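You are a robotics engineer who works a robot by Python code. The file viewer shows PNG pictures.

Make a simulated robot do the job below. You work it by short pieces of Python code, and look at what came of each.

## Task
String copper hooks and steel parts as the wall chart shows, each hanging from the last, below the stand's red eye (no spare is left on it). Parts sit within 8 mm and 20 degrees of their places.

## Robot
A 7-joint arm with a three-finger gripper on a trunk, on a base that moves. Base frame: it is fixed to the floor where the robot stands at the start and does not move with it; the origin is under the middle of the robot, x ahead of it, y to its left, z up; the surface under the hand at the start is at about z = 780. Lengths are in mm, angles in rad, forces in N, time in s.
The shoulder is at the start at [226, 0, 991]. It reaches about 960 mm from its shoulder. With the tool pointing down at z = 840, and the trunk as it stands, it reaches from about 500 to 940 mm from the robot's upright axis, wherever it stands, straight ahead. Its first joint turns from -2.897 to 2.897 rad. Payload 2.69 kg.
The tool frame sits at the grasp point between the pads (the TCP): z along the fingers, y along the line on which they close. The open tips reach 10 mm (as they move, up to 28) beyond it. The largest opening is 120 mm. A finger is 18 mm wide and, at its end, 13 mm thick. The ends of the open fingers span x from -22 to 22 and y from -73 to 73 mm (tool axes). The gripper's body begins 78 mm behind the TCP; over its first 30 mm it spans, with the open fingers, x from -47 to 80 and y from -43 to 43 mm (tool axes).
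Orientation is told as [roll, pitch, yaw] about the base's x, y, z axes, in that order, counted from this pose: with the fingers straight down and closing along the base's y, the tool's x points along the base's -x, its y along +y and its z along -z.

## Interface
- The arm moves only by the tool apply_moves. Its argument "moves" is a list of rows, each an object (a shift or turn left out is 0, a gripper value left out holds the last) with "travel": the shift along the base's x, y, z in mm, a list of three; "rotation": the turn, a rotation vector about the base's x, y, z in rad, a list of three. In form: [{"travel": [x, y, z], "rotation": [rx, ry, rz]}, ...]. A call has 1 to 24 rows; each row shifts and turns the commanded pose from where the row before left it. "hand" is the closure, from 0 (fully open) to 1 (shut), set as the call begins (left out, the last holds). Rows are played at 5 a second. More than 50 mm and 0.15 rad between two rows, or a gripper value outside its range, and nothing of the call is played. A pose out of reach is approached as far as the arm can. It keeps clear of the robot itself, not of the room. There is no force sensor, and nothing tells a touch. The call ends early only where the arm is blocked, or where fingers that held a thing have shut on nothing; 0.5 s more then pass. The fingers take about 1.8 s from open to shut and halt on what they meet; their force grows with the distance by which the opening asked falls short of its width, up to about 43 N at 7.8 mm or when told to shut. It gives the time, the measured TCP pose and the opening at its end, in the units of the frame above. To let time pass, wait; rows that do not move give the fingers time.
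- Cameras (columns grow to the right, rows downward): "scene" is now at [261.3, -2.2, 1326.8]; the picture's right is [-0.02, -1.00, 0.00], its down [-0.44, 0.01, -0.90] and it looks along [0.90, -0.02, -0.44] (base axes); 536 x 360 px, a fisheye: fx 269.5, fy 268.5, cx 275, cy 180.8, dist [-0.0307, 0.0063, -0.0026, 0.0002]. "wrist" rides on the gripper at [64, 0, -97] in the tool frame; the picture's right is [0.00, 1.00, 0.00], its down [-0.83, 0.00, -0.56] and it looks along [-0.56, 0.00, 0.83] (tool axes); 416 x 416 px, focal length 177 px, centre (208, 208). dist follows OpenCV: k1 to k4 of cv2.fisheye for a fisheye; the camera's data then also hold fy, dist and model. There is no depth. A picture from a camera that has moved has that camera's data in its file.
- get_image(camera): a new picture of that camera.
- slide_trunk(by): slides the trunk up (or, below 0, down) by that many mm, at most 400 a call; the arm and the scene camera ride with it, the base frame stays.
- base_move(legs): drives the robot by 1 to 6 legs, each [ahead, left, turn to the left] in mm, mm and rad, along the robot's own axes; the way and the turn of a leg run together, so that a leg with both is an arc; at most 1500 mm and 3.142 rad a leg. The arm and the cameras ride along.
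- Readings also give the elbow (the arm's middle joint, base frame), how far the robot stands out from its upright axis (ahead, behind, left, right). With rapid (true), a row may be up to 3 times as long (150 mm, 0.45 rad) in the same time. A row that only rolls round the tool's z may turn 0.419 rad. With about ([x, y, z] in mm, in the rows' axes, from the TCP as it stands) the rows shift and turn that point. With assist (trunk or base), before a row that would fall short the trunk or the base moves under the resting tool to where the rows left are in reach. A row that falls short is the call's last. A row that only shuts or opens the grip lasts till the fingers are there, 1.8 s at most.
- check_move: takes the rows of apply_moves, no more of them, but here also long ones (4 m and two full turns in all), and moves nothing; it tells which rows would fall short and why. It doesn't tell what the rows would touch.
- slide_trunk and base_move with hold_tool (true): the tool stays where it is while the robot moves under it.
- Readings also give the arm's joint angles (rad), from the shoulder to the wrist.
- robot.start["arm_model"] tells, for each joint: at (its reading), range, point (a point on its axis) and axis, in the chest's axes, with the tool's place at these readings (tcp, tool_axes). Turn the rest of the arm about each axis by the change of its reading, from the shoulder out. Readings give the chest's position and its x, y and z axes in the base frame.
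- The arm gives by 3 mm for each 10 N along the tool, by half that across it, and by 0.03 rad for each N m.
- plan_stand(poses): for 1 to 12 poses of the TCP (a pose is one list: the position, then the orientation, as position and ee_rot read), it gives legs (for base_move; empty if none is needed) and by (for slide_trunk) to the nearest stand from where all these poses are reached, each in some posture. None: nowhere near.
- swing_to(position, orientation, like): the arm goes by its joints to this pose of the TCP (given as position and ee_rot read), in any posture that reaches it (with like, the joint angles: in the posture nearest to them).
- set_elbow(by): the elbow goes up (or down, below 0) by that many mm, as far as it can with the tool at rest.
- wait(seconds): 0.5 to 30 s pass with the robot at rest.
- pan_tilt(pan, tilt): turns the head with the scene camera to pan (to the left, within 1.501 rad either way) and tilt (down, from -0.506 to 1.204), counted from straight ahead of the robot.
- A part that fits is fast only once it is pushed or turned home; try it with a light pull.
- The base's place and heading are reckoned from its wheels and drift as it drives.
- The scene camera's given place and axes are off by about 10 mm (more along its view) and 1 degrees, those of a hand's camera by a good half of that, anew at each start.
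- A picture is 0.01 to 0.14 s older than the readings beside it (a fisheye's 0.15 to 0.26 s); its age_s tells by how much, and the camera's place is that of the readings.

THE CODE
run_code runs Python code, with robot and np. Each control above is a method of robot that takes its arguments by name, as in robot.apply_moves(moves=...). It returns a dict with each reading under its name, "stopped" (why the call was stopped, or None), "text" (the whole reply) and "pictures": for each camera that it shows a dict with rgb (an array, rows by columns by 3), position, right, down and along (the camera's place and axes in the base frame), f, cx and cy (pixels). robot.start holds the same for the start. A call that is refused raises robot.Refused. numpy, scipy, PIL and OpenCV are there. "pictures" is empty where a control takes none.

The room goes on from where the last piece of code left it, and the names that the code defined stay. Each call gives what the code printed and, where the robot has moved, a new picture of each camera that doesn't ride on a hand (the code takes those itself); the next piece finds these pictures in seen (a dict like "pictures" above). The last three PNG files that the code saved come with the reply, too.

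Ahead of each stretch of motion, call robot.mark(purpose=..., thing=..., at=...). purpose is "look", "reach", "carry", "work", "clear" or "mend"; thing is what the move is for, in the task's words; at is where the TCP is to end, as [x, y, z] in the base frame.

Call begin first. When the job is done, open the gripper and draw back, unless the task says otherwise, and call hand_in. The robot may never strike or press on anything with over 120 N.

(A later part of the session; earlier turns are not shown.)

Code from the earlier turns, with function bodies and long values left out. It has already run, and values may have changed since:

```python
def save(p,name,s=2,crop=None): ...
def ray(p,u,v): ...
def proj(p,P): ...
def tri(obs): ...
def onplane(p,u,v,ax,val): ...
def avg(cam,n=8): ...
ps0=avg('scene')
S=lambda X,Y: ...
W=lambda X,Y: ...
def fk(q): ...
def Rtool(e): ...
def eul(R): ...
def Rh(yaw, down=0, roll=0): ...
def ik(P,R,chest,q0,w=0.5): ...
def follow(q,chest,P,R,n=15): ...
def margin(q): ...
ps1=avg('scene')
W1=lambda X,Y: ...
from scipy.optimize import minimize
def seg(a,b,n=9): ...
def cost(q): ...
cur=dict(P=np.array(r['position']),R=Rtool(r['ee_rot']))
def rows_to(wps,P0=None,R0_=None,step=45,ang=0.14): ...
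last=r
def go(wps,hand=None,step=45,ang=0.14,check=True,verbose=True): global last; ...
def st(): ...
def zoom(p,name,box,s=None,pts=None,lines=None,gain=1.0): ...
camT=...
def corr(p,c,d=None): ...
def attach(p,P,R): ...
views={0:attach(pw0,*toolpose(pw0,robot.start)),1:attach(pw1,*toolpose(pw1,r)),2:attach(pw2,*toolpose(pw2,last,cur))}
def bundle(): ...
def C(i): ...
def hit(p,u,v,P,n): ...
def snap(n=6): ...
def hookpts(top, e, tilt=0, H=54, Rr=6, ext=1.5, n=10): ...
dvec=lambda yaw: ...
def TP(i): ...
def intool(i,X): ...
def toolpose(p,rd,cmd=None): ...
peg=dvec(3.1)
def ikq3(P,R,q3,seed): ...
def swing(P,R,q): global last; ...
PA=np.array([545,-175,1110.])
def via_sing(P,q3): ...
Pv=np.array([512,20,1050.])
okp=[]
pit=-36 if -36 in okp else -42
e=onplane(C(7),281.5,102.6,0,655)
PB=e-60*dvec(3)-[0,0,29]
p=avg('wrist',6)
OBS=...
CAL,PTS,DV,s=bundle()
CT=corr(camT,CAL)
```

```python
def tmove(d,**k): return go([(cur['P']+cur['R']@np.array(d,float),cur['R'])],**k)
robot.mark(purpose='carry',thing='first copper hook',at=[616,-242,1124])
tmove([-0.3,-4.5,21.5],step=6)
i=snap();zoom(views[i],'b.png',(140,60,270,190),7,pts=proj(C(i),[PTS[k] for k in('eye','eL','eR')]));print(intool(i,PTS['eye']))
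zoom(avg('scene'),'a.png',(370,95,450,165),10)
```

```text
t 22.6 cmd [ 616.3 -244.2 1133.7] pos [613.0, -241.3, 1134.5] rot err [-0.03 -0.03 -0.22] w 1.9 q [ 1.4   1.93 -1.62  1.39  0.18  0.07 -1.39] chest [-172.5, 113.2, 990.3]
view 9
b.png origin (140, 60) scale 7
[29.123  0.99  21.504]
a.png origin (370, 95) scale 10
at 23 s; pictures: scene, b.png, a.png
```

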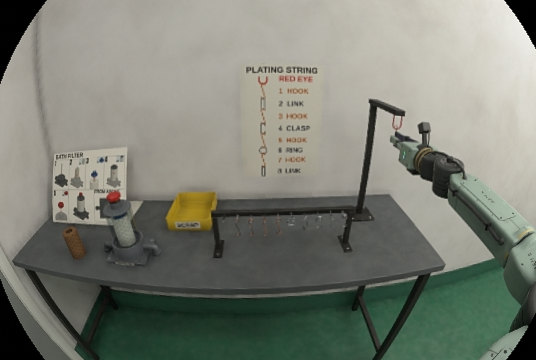

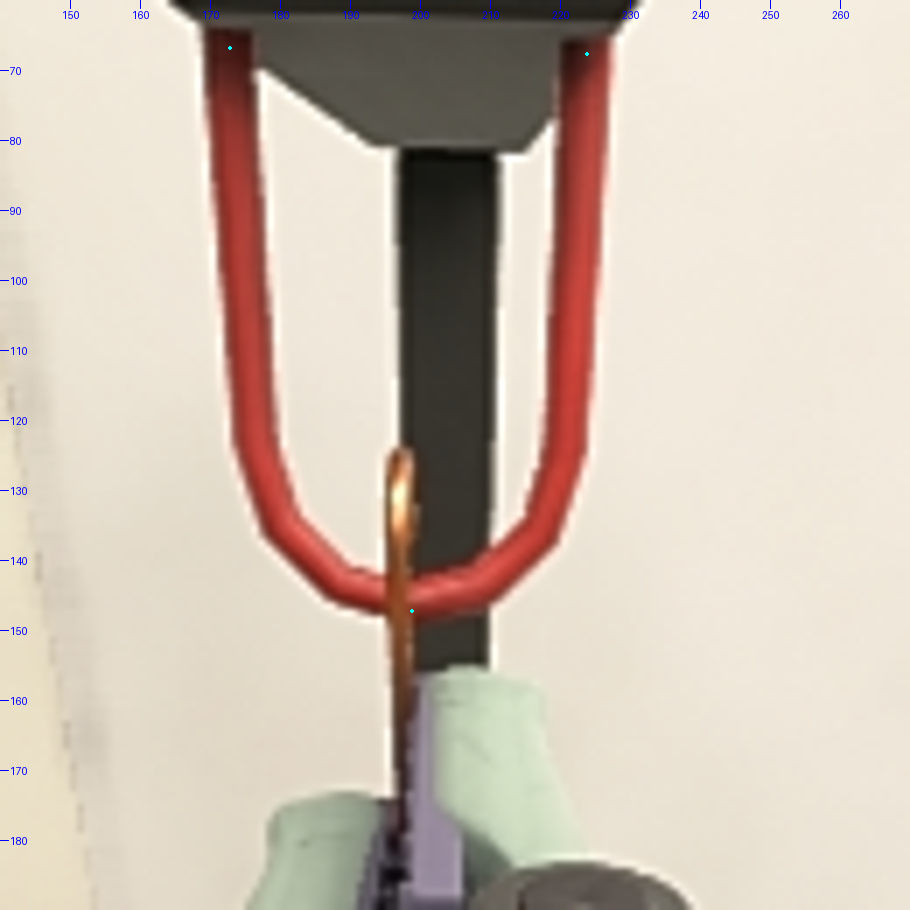

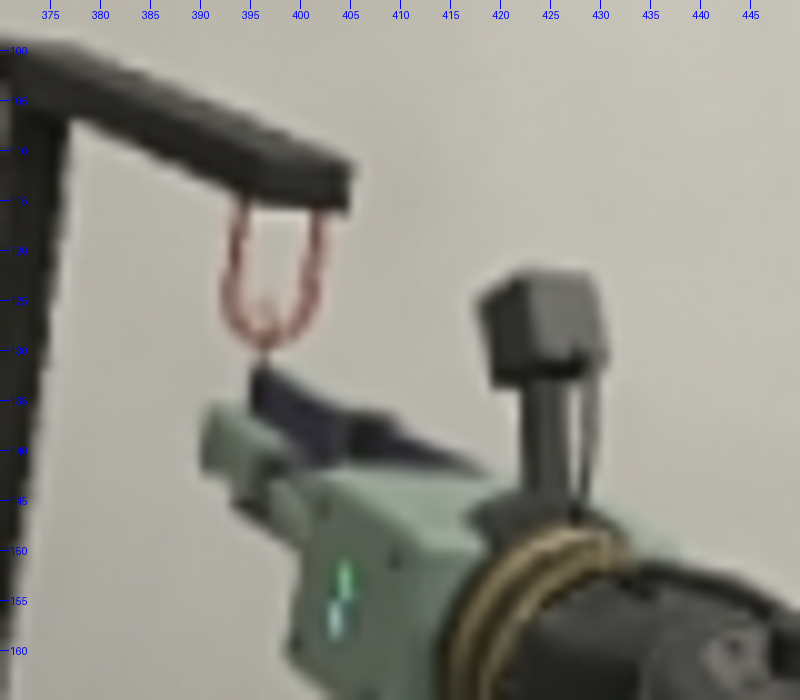

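```python
go([(cur['P']+cur['R']@[-2,0.5,1.3],cur['R']),(cur['P']+cur['R']@[-9,1.0,1.8],cur['R'])],step=4)
i=snap();zoom(views[i],'b.png',(160,90,240,170),11,pts=proj(C(i),[PTS[k] for k in('eye','eL','eR')]));print(intool(i,PTS['eye']))
```

```text
t 23.4 cmd [ 618.2 -245.1 1124.7] pos [614.9, -241.5, 1127.6] rot err [-0.09 -0.26 -0.1 ] w 1.9 q [ 1.4   1.91 -1.62  1.39  0.17  0.06 -1.4 ] chest [-172.7, 113.3, 990.4]
view 10
b.png origin (160, 90) scale 11
[36.044  0.565 19.665]
at 23 s; pictures: scene, b.png
```

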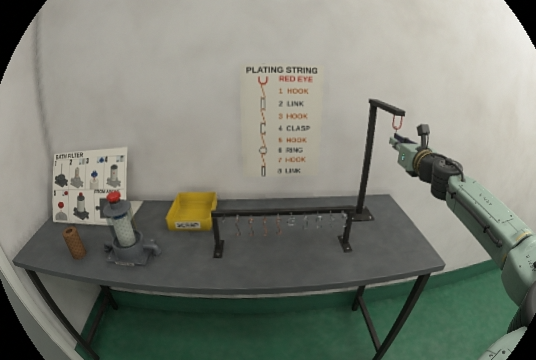

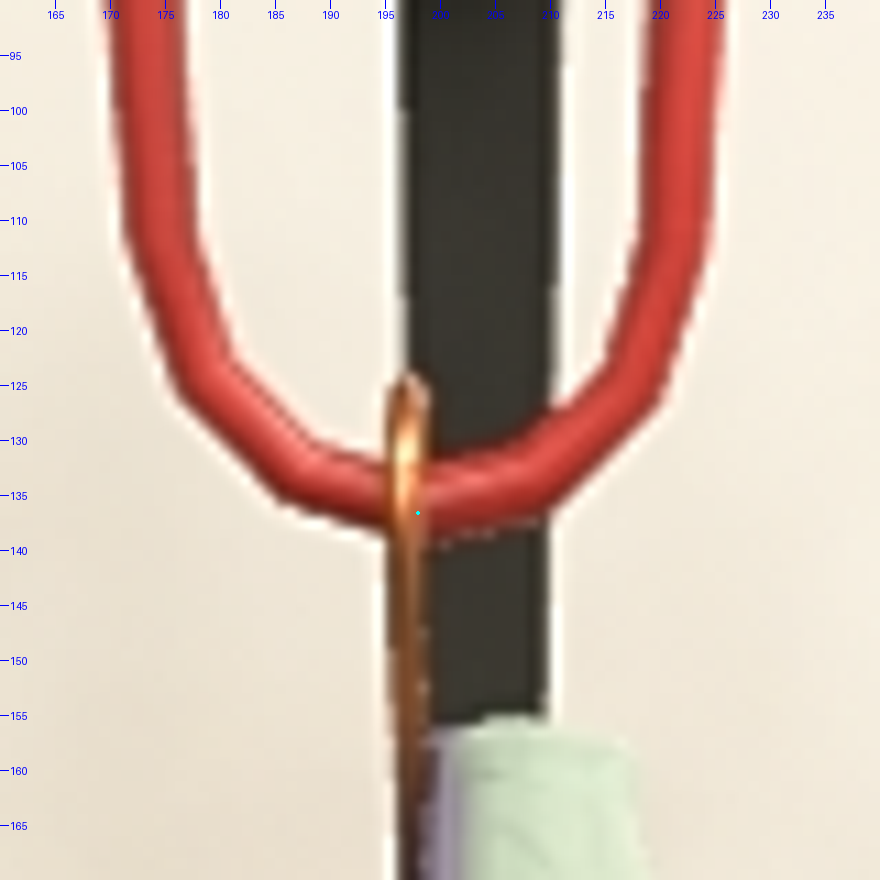

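```python
tmove([-2.3,0.3,0],verbose=False)
robot.mark(purpose='clear',thing='first copper hook',at=(cur['P']-60*dvec(3)).tolist())
def grip(h):
    global last
    last=robot.apply_moves(moves=[dict(travel=[0,0,0])],hand=h);print(last['stopped']);st()
grip(0.8)
i=snap(1);zoom(views[i],'b.png',(140,90,260,240),7)
```

```text
None
t 24.7 cmd [ 618.2 -245.4 1122.4] pos [617.0, -242.1, 1123.6] rot err [-0.05  0.   -0.16] w 23.9 q [ 1.4   1.91 -1.62  1.39  0.17  0.07 -1.4 ] chest [-171.1, 111.3, 990.9]
view 11
b.png origin (140, 90) scale 7
at 25 s; pictures: scene, b.png
```

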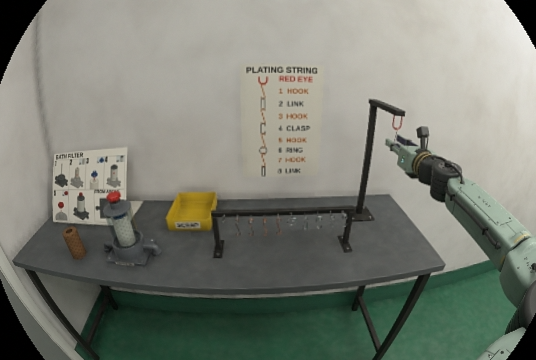

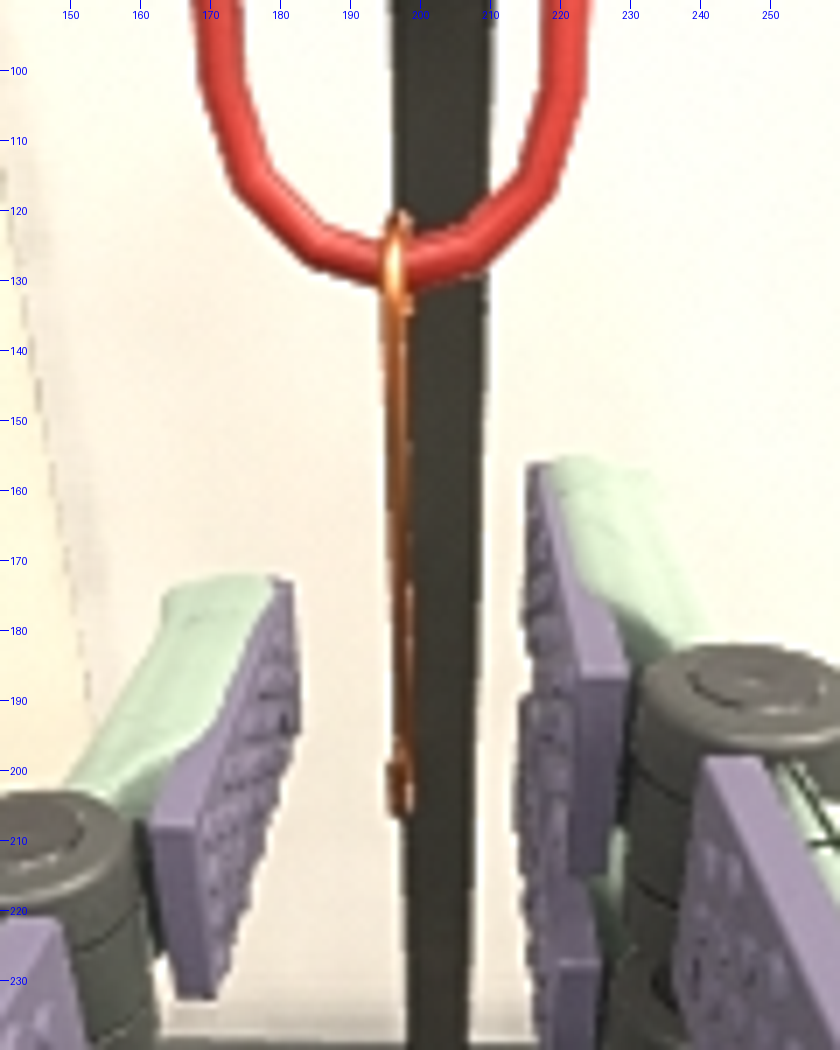

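```python
print({k:PTS[k].round(1) for k in PTS if k[0] in 'tc'})
R3_=Rh(3)
def pegpos(k): return np.array([566.8,236.0,918])+(k-1)*37.85*dvec(-86.9)
PG=pegpos(9)-70*dvec(3)+[0,0,-30]
robot.mark(purpose='clear',thing='first copper hook',at=(cur['P']-40*dvec(3)).tolist())
wps=[(cur['P']-40*dvec(3),R3_,20),([520,-150,1020],R3_),(PG,R3_)]
print(robot.check_move(moves=rows_to(wps))['text'])
go(wps[:1],verbose=False)
robot.mark(purpose='reach',thing='first steel link',at=(PG+50*dvec(3)).tolist())
if go(wps[1:]):
    i=snap();zoom(views[i],'b.png',(110,90,290,210),8);save(views[i],'w.png',2.5)
```

```text
{'c1': array([567.5, 235.6, 918. ]), 'c2': array([569.4, 198.2, 918. ]), 'c3': array([571.3, 160.5, 917.8]), 'c4': array([573.2, 123.7, 917.8]), 't1': array([553.4, 236. , 918.2]), 't2': array([556.1, 197.7, 917.8]), 't3': array([557.9, 160. , 917.8]), 't4': array([560.1, 122. , 917.7]), 't5': array([561.4,  84.3, 917.7])}
every row is in reach
t 28.4 cmd [513.3 -70.  888. ] pos [511.5, -66.9, 888.0] rot err [-0.09 -0.13 -0.04] w 23.9 q [ 1.61  1.32 -1.73  2.13 -0.3  -0.5  -1.57] chest [-171.3, 111.3, 991.0]
view 12
b.png origin (110, 90) scale 8
at 28 s; pictures: scene, b.png, w.png
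```

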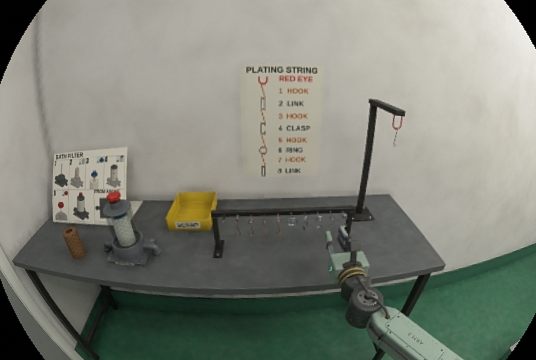

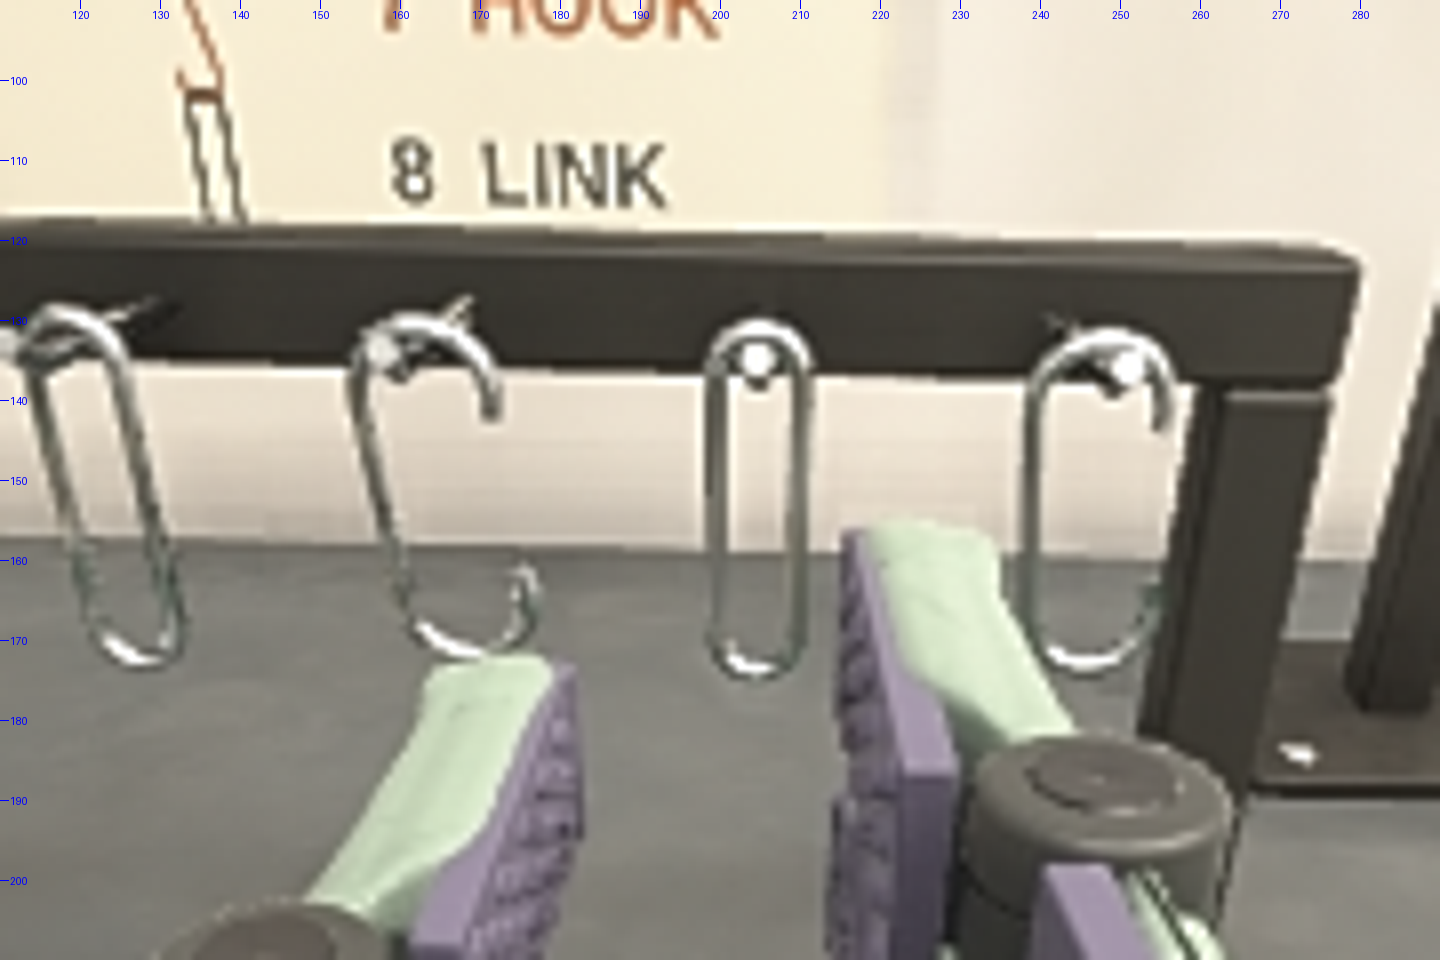

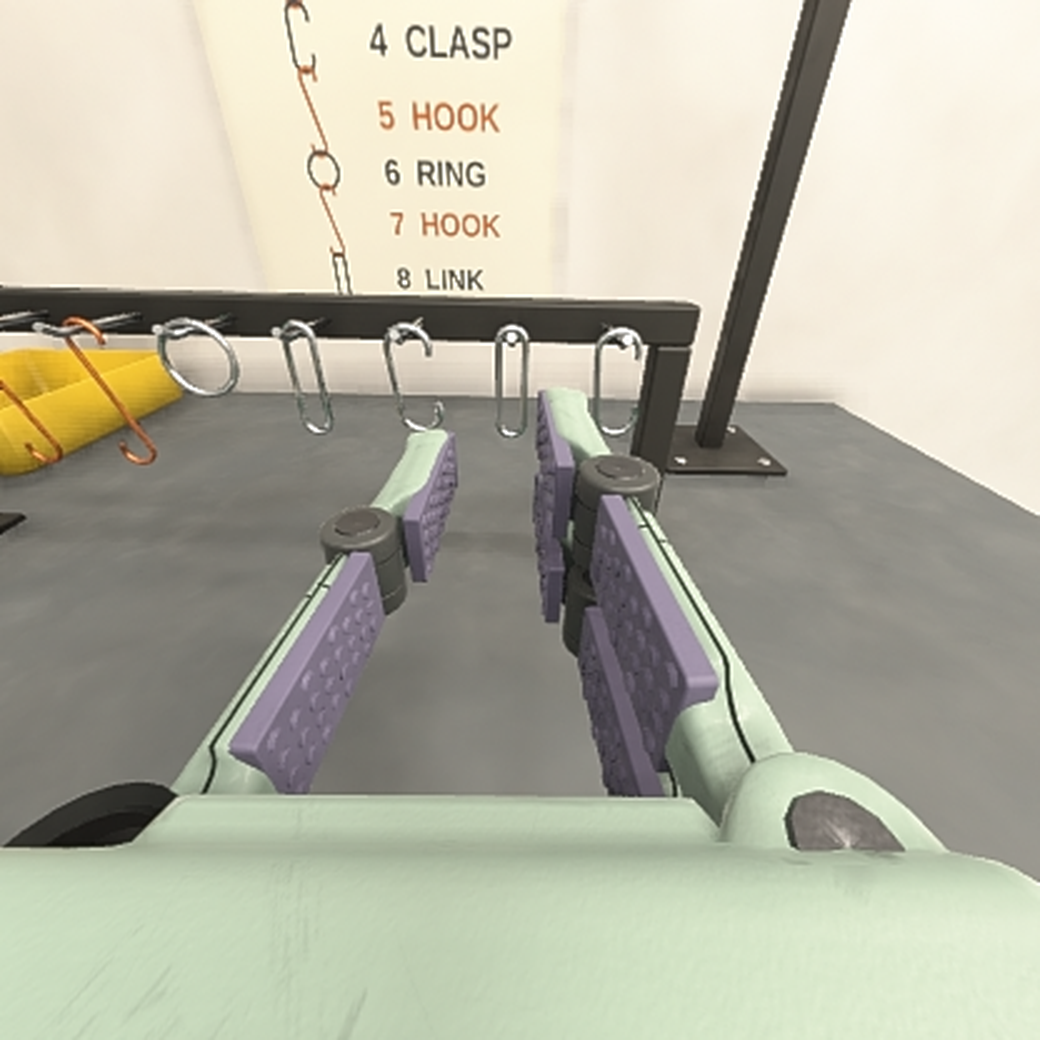

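```python
n_=dvec(3.1)
for nm,u,v in [('Ltop',204.9,131.1),('Lbot',204.3,173.5),('Ll',199.3,150),('Lr',210,150),('Ctop',161.7,130.3),('Cbot',170,171.4),('Cl',157.5,152),('Ctip1',171.3,142.5),('Ctip2',175.3,160.5),('C2top',248.7,132.2),('C2bot',245.5,172.8),('C2l',238.7,152),('C2tip1',255,143.8),('C2tip2',254,162),('L2top',117.8,129.5),('L2bot',128,172.3)]:
    X=hit(C(12),u,v,PTS['c1'],n_);print(nm,X.round(1),intool(12,X).round(1))
print(proj(C(12),[PTS[k] for k in('Sb2','t5','h5','h4')]))
zoom(views[12],'a.png',(0,110,140,200),10);zoom(views[7],'b.png',(0,270,200,325),7)
```

```text
Ltop [583.9 -67.7 918.2] [30.   4.3 71.7]
Lbot [583.9 -67.5 878.5] [-9.7  4.  71.6]
Ll [583.6 -62.6 901.7] [13.5 -0.8 71.7]
Lr [584.2 -72.6 901.9] [13.7  9.2 71.7]
Ctop [581.8 -29.8 918.1] [ 30.  -33.6  71.6]
Cbot [582.  -33.4 880.1] [ -8.  -30.2  71.5]
Cl [581.5 -23.6 899.1] [ 11.  -39.9  71.5]
Ctip1 [582.2 -37.3 907.9] [ 19.8 -26.2  71.6]
Ctip2 [582.4 -39.5 891.3] [  3.2 -24.   71.6]
C2top [ 586.  -106.4  918. ] [29.7 43.  71.8]
C2bot [ 586.1 -108.8  880. ] [-8.3 45.3 71.8]
C2l [585.6 -99.5 900.5] [12.2 36.1 71.8]
C2tip1 [ 586.4 -113.6  908.2] [19.9 50.2 71.8]
C2tip2 [ 586.5 -115.5  891.2] [ 2.9 52.1 71.8]
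L2top [579.8   8.3 918. ] [ 30.  -71.9  71.5]
L2bot [579.8   8.5 878.4] [ -9.6 -72.1  71.4]
[[271.425 184.188]
 [ 13.872 131.156]
 [ 57.033 184.977]
 [ 18.952 184.145]]
a.png origin (0, 110) scale 10
b.png origin (0, 270) scale 7
at 28 s; pictures: a.png, b.png
```

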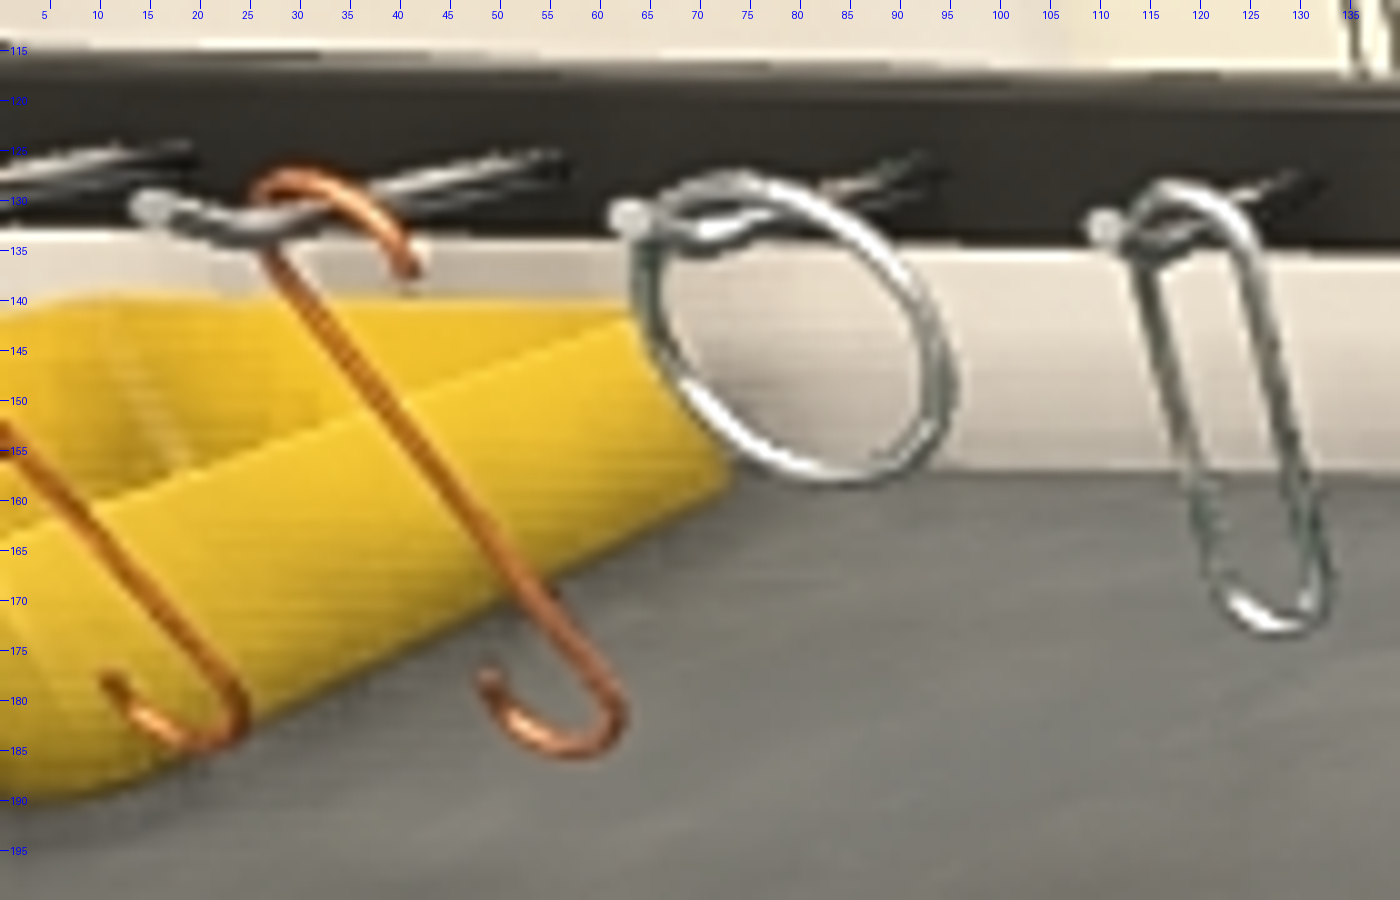

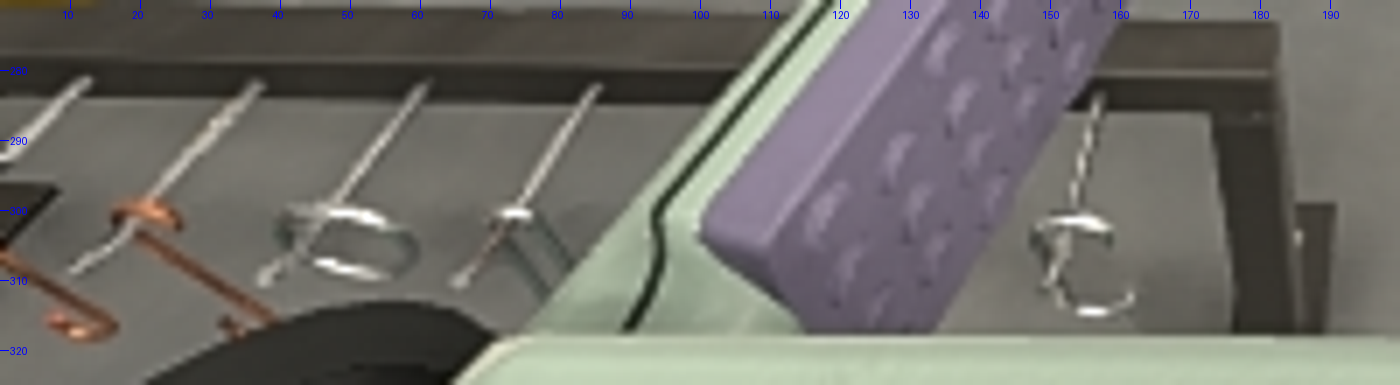

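```python
OBS+=[('Sb2',12,272.2,184.1),('t5',12,15.1,130.7),('h5',12,57,184.9),('h4',12,19.7,184.3),('t5',7,10.7,308.6),('t6',7,37.8,309.6),('t6',12,62.8,131.8),('t7',7,65.6,310.3),('t7',12,110.4,132.6),('L9t',12,204.9,131.1),('L9b',12,204.3,173.5)]
G=cur['P']+cur['R']@[2,4.2,51.7]
robot.mark(purpose='reach',thing='first steel link',at=G.tolist())
go([(G-25*dvec(3),R3_,15),(G,R3_,9)],hand=0.81)
i=snap();zoom(views[i],'b.png',(110,100,290,230),8)
```

```text
t 30.0 cmd [565.1 -71.5 890. ] pos [564.1, -67.1, 889.6] rot err [-0.1   0.01  0.01] w 23.9 q [ 1.47  1.34 -1.68  1.97 -0.28 -0.47 -1.55] chest [-171.2, 111.3, 991.0]
view 13
b.png origin (110, 100) scale 8
at 30 s; pictures: scene, b.png
```

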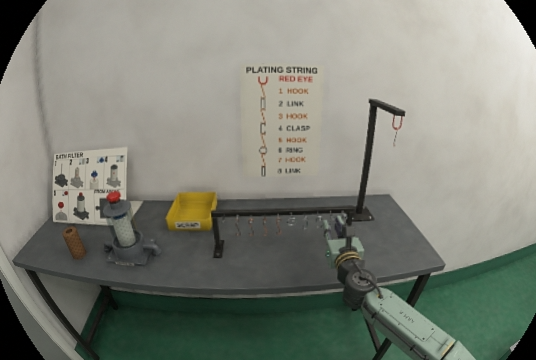

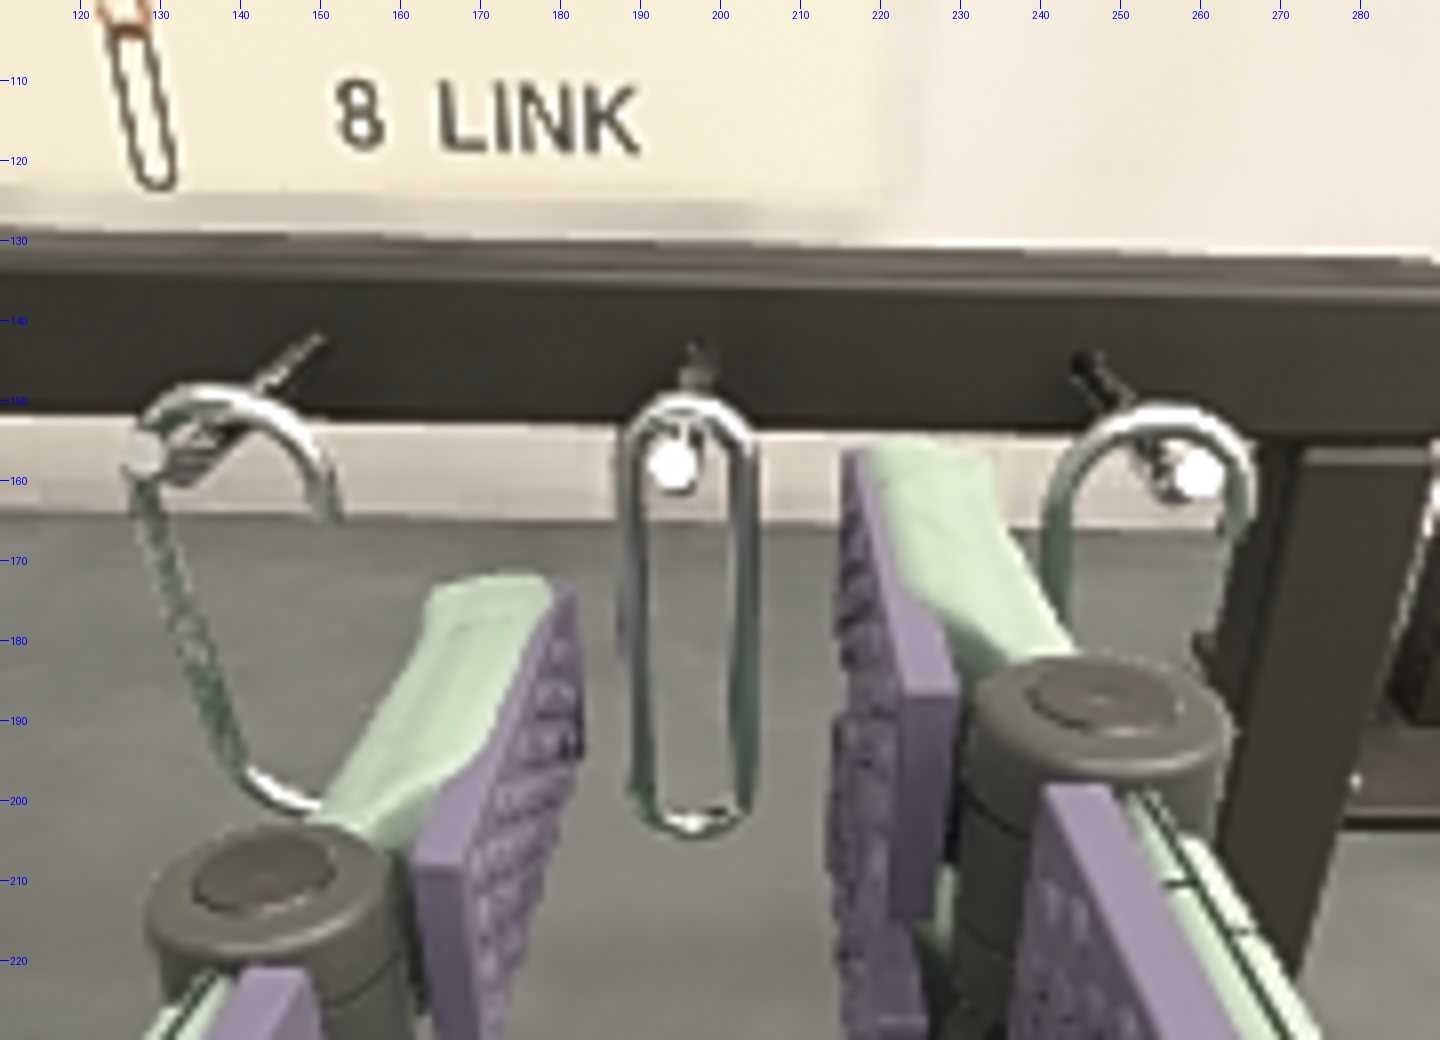

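```python
OBS+=[('L9t',13,195.7,150.9),('L9b',13,196.5,203.1),('t9',12,204.7,134.7),('t9',13,194,158),('t8',12,157.7,133.8),('t8',13,128.1,156.4),('t10',12,251,135.9),('t10',13,259.6,159)]
CAL,PTS,DV,s=bundle();CT=corr(camT,CAL)
print(intool(13,PTS['L9t']),intool(13,PTS['L9b']),intool(13,PTS['t9']),PTS['L9t'],PTS['t9'])
grip(0.93)
i=snap();zoom(views[i],'b.png',(150,120,250,230),9)
```

```text
cam [ 5.884  2.822  3.173  0.004  0.01  -0.011] sd [0.258 0.447 0.873 0.002 0.002 0.001] pad [ 8.738 46.076  9.564 27.357  0.134 -0.108  1.831  2.054] rms 0.5 max 2.7 2
[28.113 -0.928 16.788] [-11.601  -1.202  18.453] [27.763 -1.108  3.714] [581.53  -66.953 918.489] [568.464 -67.457 918.144]
None
t 30.8 cmd [565.1 -71.5 890. ] pos [564.1, -66.9, 889.5] rot err [-0.1   0.01 -0.16] w 11.9 q [ 1.47  1.34 -1.68  1.97 -0.28 -0.47 -1.55] chest [-171.2, 111.3, 991.0]
view 14
b.png origin (150, 120) scale 9
at 31 s; pictures: scene, b.png
```

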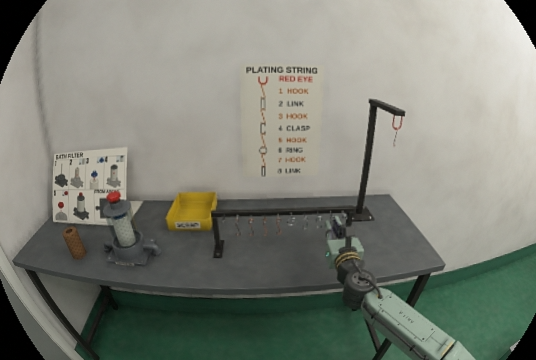

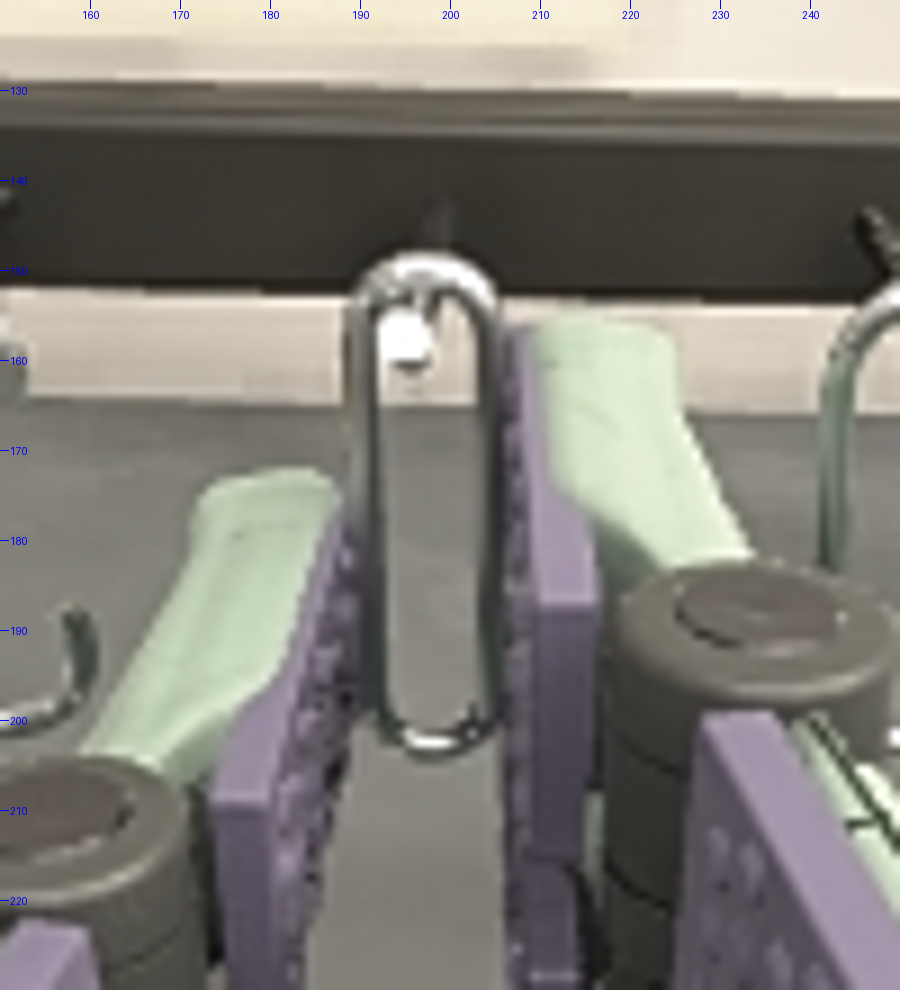

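```python
robot.mark(purpose='carry',thing='first steel link',at=[618,-242,1086])
L1=cur['P']+[0,0.5,10]
if go([(L1,R3_,5),(L1-22*peg,R3_,8),(L1-45*peg+[0,0,5],R3_,25),([530,-120,990],R3_),([565,-195,1085],R3_)]):
    i=snap();zoom(views[i],'b.png',(170,50,300,215),6,pts=proj(C(i),[PTS[k] for k in('eye','eL','eR')]),lines=[proj(C(i),hookpts(PTS['eye']+[0,0,2.7],dvec(3)))]);zoom(views[i],'a.png',(225,60,285,160),10)
```

```text
t 34.0 cmd [ 565. -195. 1085.] pos [564.1, -193.9, 1089.9] rot err [-0.08  0.07  0.13] w 11.9 q [ 1.56  1.84 -1.55  1.72  0.09 -0.12 -1.39] chest [-171.2, 111.3, 990.9]
view 15
b.png origin (170, 50) scale 6
a.png origin (225, 60) scale 10
at 34 s; pictures: scene, b.png, a.png
```

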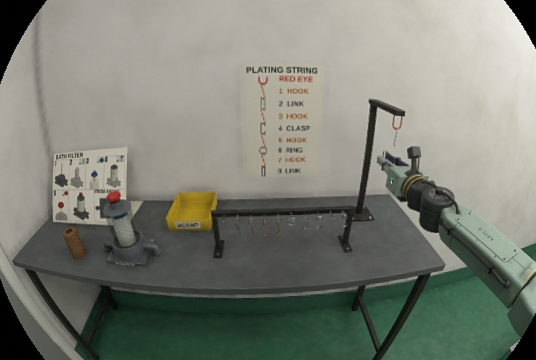

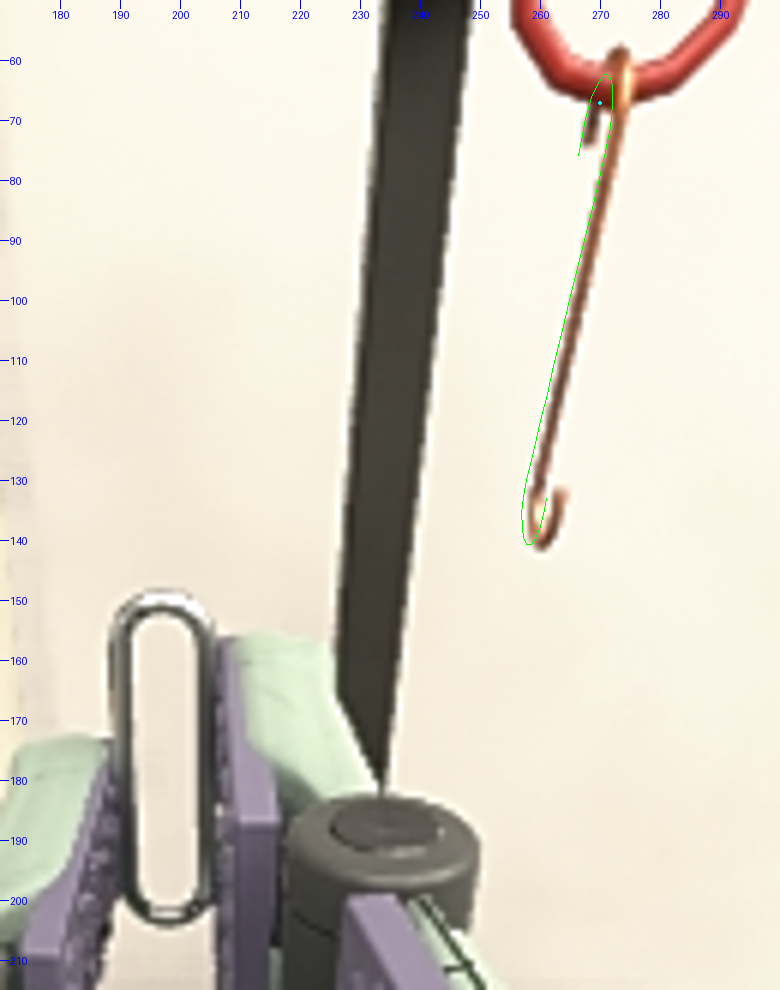

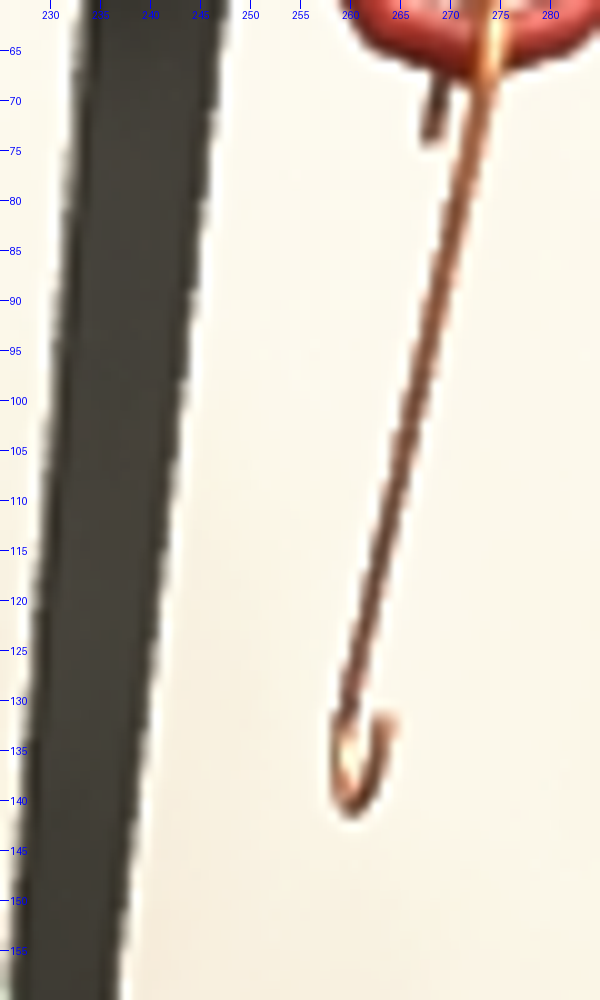

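```python
hb=hit(C(15),260.2,140.5,PTS['eye'],n_);print(hb,hit(C(15),263.6,131.5,PTS['eye']-6*n_,n_))
hb=np.array([635.3,-241.8,1112.3])
T=hb-36*dvec(3)+[0,0,15-28.6]-np.array([-1.5,2.5,2.5])
go([(T-10*dvec(3),R3_,20),(T,R3_,5)])
i=snap();zoom(views[i],'b.png',(160,70,240,215),8,pts=proj(C(i),[PTS[k] for k in('eye','eL','eR')]+[hb,hb-6*n_+[0,0,8.3]]));print(intool(i,hb))
```

```text
[ 635.547 -243.63  1112.424] [ 629.544 -243.738 1120.957]
t 35.5 cmd [ 600.8 -246.2 1096.2] pos [601.4, -245.2, 1098.1] rot err [-0.16  0.03  0.01] w 11.9 q [ 1.45  1.84 -1.59  1.47  0.07  0.04 -1.38] chest [-171.2, 111.3, 991.0]
view 16
b.png origin (160, 70) scale 8
[14.857 -1.532 34.066]
at 35 s; pictures: scene, b.png
```

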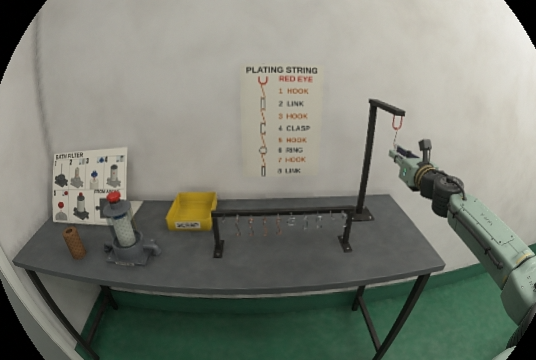

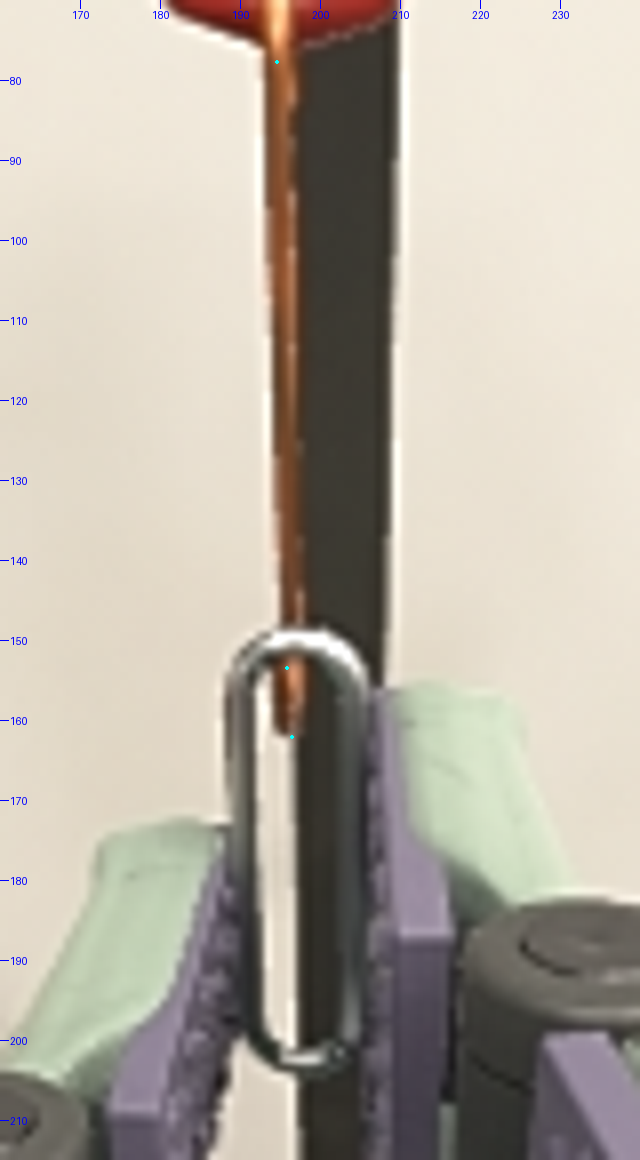

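```python
from scipy.ndimage import gaussian_filter,map_coordinates
def eyepts(B,Rr=13.4,L=20):
    e=dvec(-86.9);a=np.linspace(np.pi,2*np.pi,9);V=np.c_[Rr*np.cos(a),Rr+Rr*np.sin(a)]
    V=np.r_[[[-Rr,Rr+L]],V,[[Rr,Rr+L]]];Q=np.concatenate([np.linspace(V[k],V[k+1],12 if k in(0,9) else 4,endpoint=False) for k in range(10)])
    return B+Q[:,:1]*e+Q[:,1:]*np.array([0,0,1.])
def fit_eye(i,B0):
    a=views[i]['rgb'].astype(float);m=np.clip(((a[...,0]-a[...,1])/(a[...,0]+a[...,1]+10)-0.1)/0.2,0,1);c=C(i);B=np.array(B0)
    for sg in (4,2):
        g=gaussian_filter(m,sg);uv=proj(c,eyepts(B));ok=(uv[:,1]>8)
        def f(x):
            uv=proj(c,eyepts(x))[ok];return -map_coordinates(g,[uv[:,1]-.5,uv[:,0]-.5],order=1).mean()
        B=minimize(f,B,method='Nelder-Mead',options=dict(initial_simplex=B+np.r_[np.zeros((1,3)),np.eye(3)*1.5],xatol=.02,fatol=1e-5)).x
    return B
for k in (7,8,9,10,11,15,16):
    B=fit_eye(k,PTS['eye']);print(k,B,intool(k,B))
print(onplane(CT,196.3,160.8,2,34),onplane(CT,197,150.1,2,18),onplane(CT,190.1,165,2,18),onplane(CT,204.2,165,2,18),onplane(CT,198,202.3,2,18))
```

```text
7 [ 637.459 -242.044 1163.598] [52.084 72.225 87.34 ]
8 [ 636.709 -241.396 1163.544] [26.67  -3.418 43.084]
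9 [ 635.557 -241.352 1164.629] [30.23   0.933 21.579]
10 [ 635.875 -241.467 1163.977] [36.498  0.638 20.052]
11 [ 636.009 -241.644 1164.723] [41.16  -0.309 18.527]
15 [ 635.899 -242.837 1164.919] [76.273 52.62  68.261]
16 [ 637.588 -241.33  1166.537] [69.096 -1.739 36.354]
[15.93  -1.632 34.   ] [28.272 -0.136 18.   ] [18.429 -4.871 18.   ] [18.59  4.49 18.  ] [-10.597   0.     18.   ]
at 35 s; pictures: none, as the robot has not moved
```

```python
go([(cur['P']+cur['R']@[2.7,-1.6,4],R3_),(cur['P']+cur['R']@[2.7,-1.6,16.3],R3_)],step=4.2)
i=snap();zoom(views[i],'b.png',(160,100,240,215),9);B=fit_eye(i,PTS['eye']);print(B,intool(i,B))
```

```text
t 36.8 cmd [ 617.  -243.7 1098.9] pos [617.8, -241.6, 1097.7] rot err [-0.05  0.    0.3 ] w 11.9 q [ 1.4   1.84 -1.61  1.41  0.07  0.04 -1.37] chest [-171.1, 111.4, 990.9]
view 17
b.png origin (160, 100) scale 9
[ 636.057 -240.992 1165.907] [67.94   0.564 17.483]
at 37 s; pictures: scene, b.png
```

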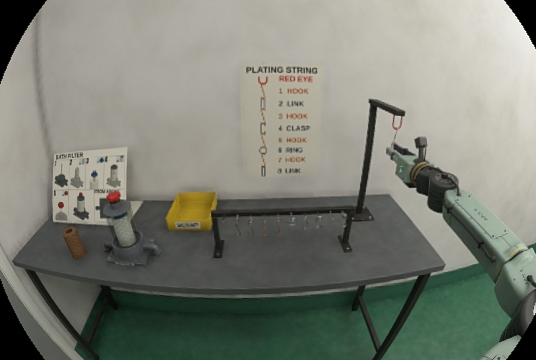

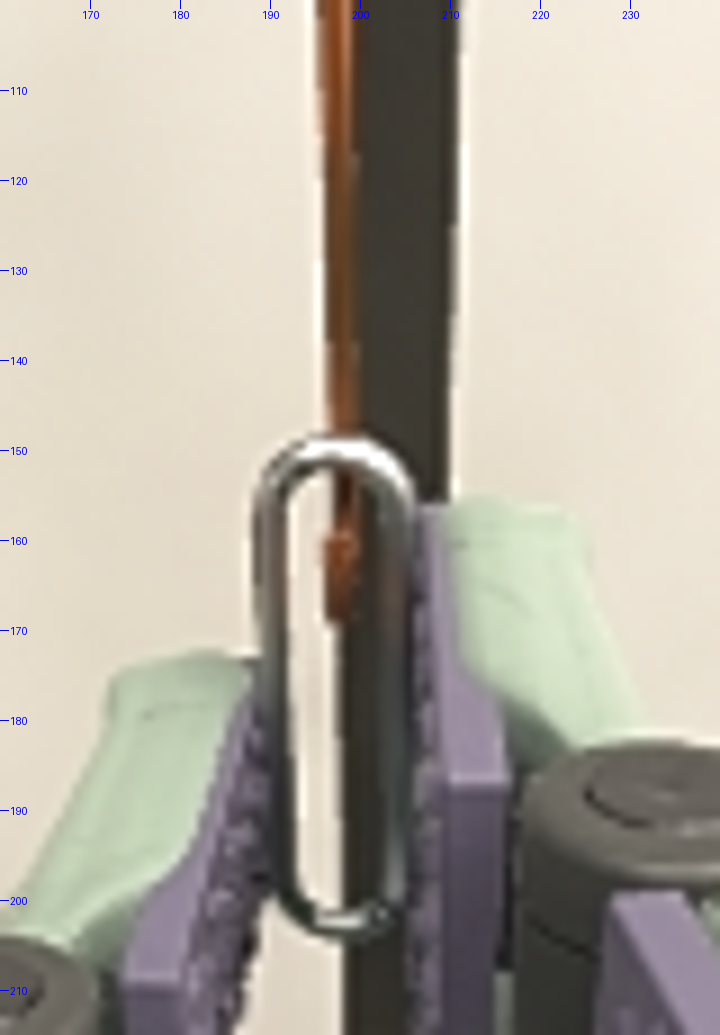

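```python
print(onplane(CT,197.5,167.8,2,18))
tmove([-9.5,0.3,0],step=4)
i=snap();zoom(views[i],'b.png',(170,120,230,185),14)
```

```text
[16.573  0.013 18.   ]
t 37.7 cmd [ 617.1 -244.  1089.4] pos [616.4, -243.7, 1088.7] rot err [-0.16 -0.04  0.01] w 11.9 q [ 1.4   1.82 -1.6   1.42  0.06  0.04 -1.38] chest [-171.2, 111.3, 991.0]
view 18
b.png origin (170, 120) scale 14
at 38 s; pictures: scene, b.png
```

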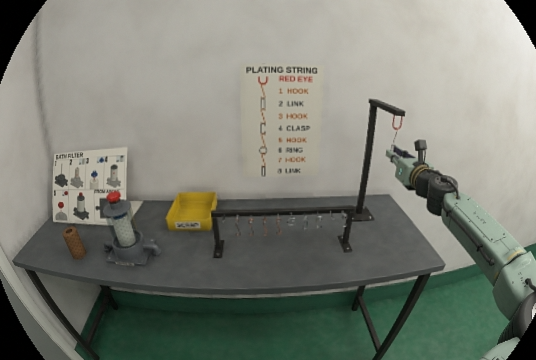

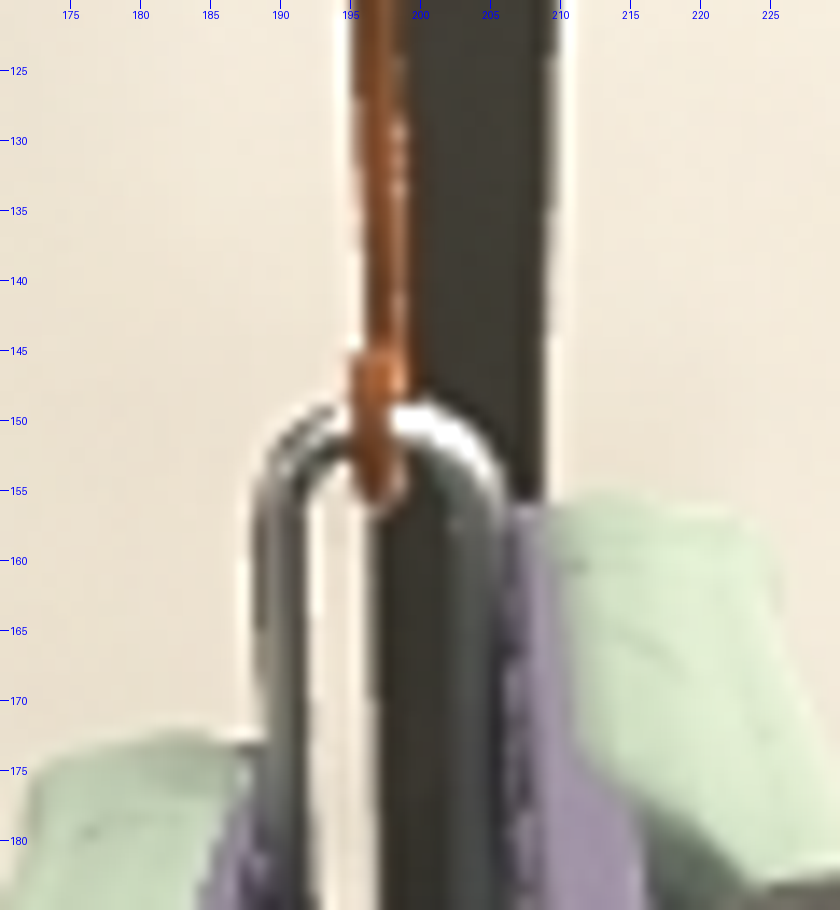

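```python
robot.mark(purpose='clear',thing='first steel link',at=(cur['P']-40*dvec(3)).tolist())
grip(0.8)
go([(cur['P']-40*dvec(3),R3_,14)])
i=snap(1);zoom(views[i],'a.png',(150,40,250,215),5)
RH=Rh(-60);dH=dvec(-60)
G=PTS['h2']+[0,0,11]-17.5*dH;print(G)
wps=[([505,20,1010],Rh(-18,-10)),([490,200,920],Rh(-48,-4)),(G-40*dH+[-22,5,8],Rh(-57)),(G-40*dH,RH,12)]
print(len(rows_to(wps)),robot.check_move(moves=rows_to(wps))['text'])
```

```text
None
t 38.5 cmd [ 617.1 -244.  1089.4] pos [616.4, -243.8, 1088.5] rot err [-0.27 -0.07  0.01] w 23.6 q [ 1.4   1.82 -1.6   1.42  0.06  0.04 -1.38] chest [-171.2, 111.3, 991.0]
t 39.6 cmd [ 577.1 -246.1 1089.4] pos [576.3, -244.4, 1090.4] rot err [-0.1  -0.02 -0.16] w 23.6 q [ 1.52  1.82 -1.57  1.56  0.05  0.02 -1.37] chest [-171.1, 111.4, 990.9]
view 19
a.png origin (150, 40) scale 5
[559.99  214.729 875.137]
16 every row is in reach
at 40 s; pictures: scene, a.png
```

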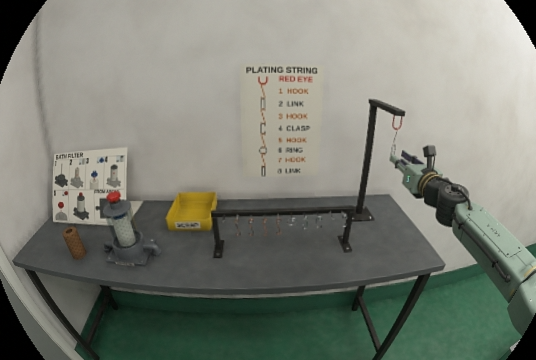

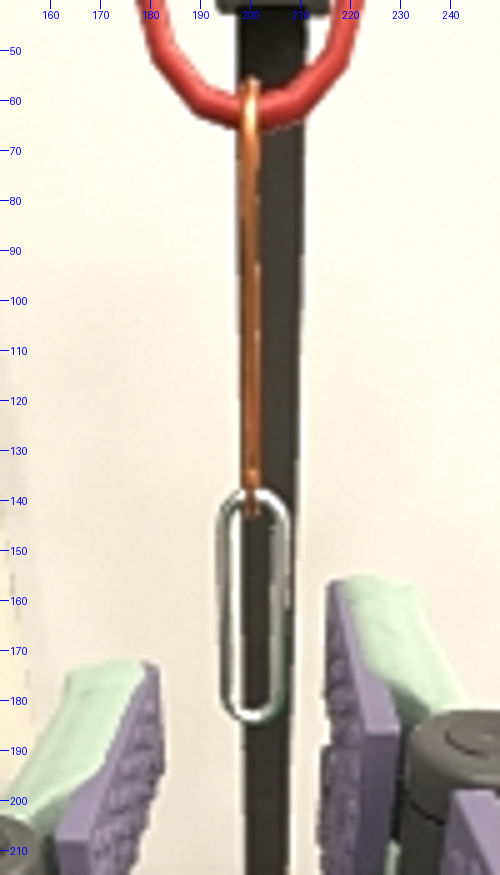

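```python
robot.mark(purpose='reach',thing='second copper hook',at=G.tolist())
if go(wps,hand=0.85):
    i=snap()
    zoom(views[i],'a.png',(150,90,260,200),9,lines=[proj(C(i),hookpts(PTS[h],dvec(-87))) for h in('c2','c3')])
```

```text
t 43.4 cmd [540.  249.4 875.1] pos [540.0, 252.2, 874.8] rot err [ 0.01 -0.   -0.13] w 17.8 q [-0.17  0.85 -0.75  1.32 -1.16 -1.97 -1.98] chest [-171.1, 111.4, 990.9]
view 20
a.png origin (150, 90) scale 9
at 43 s; pictures: scene, a.png
```

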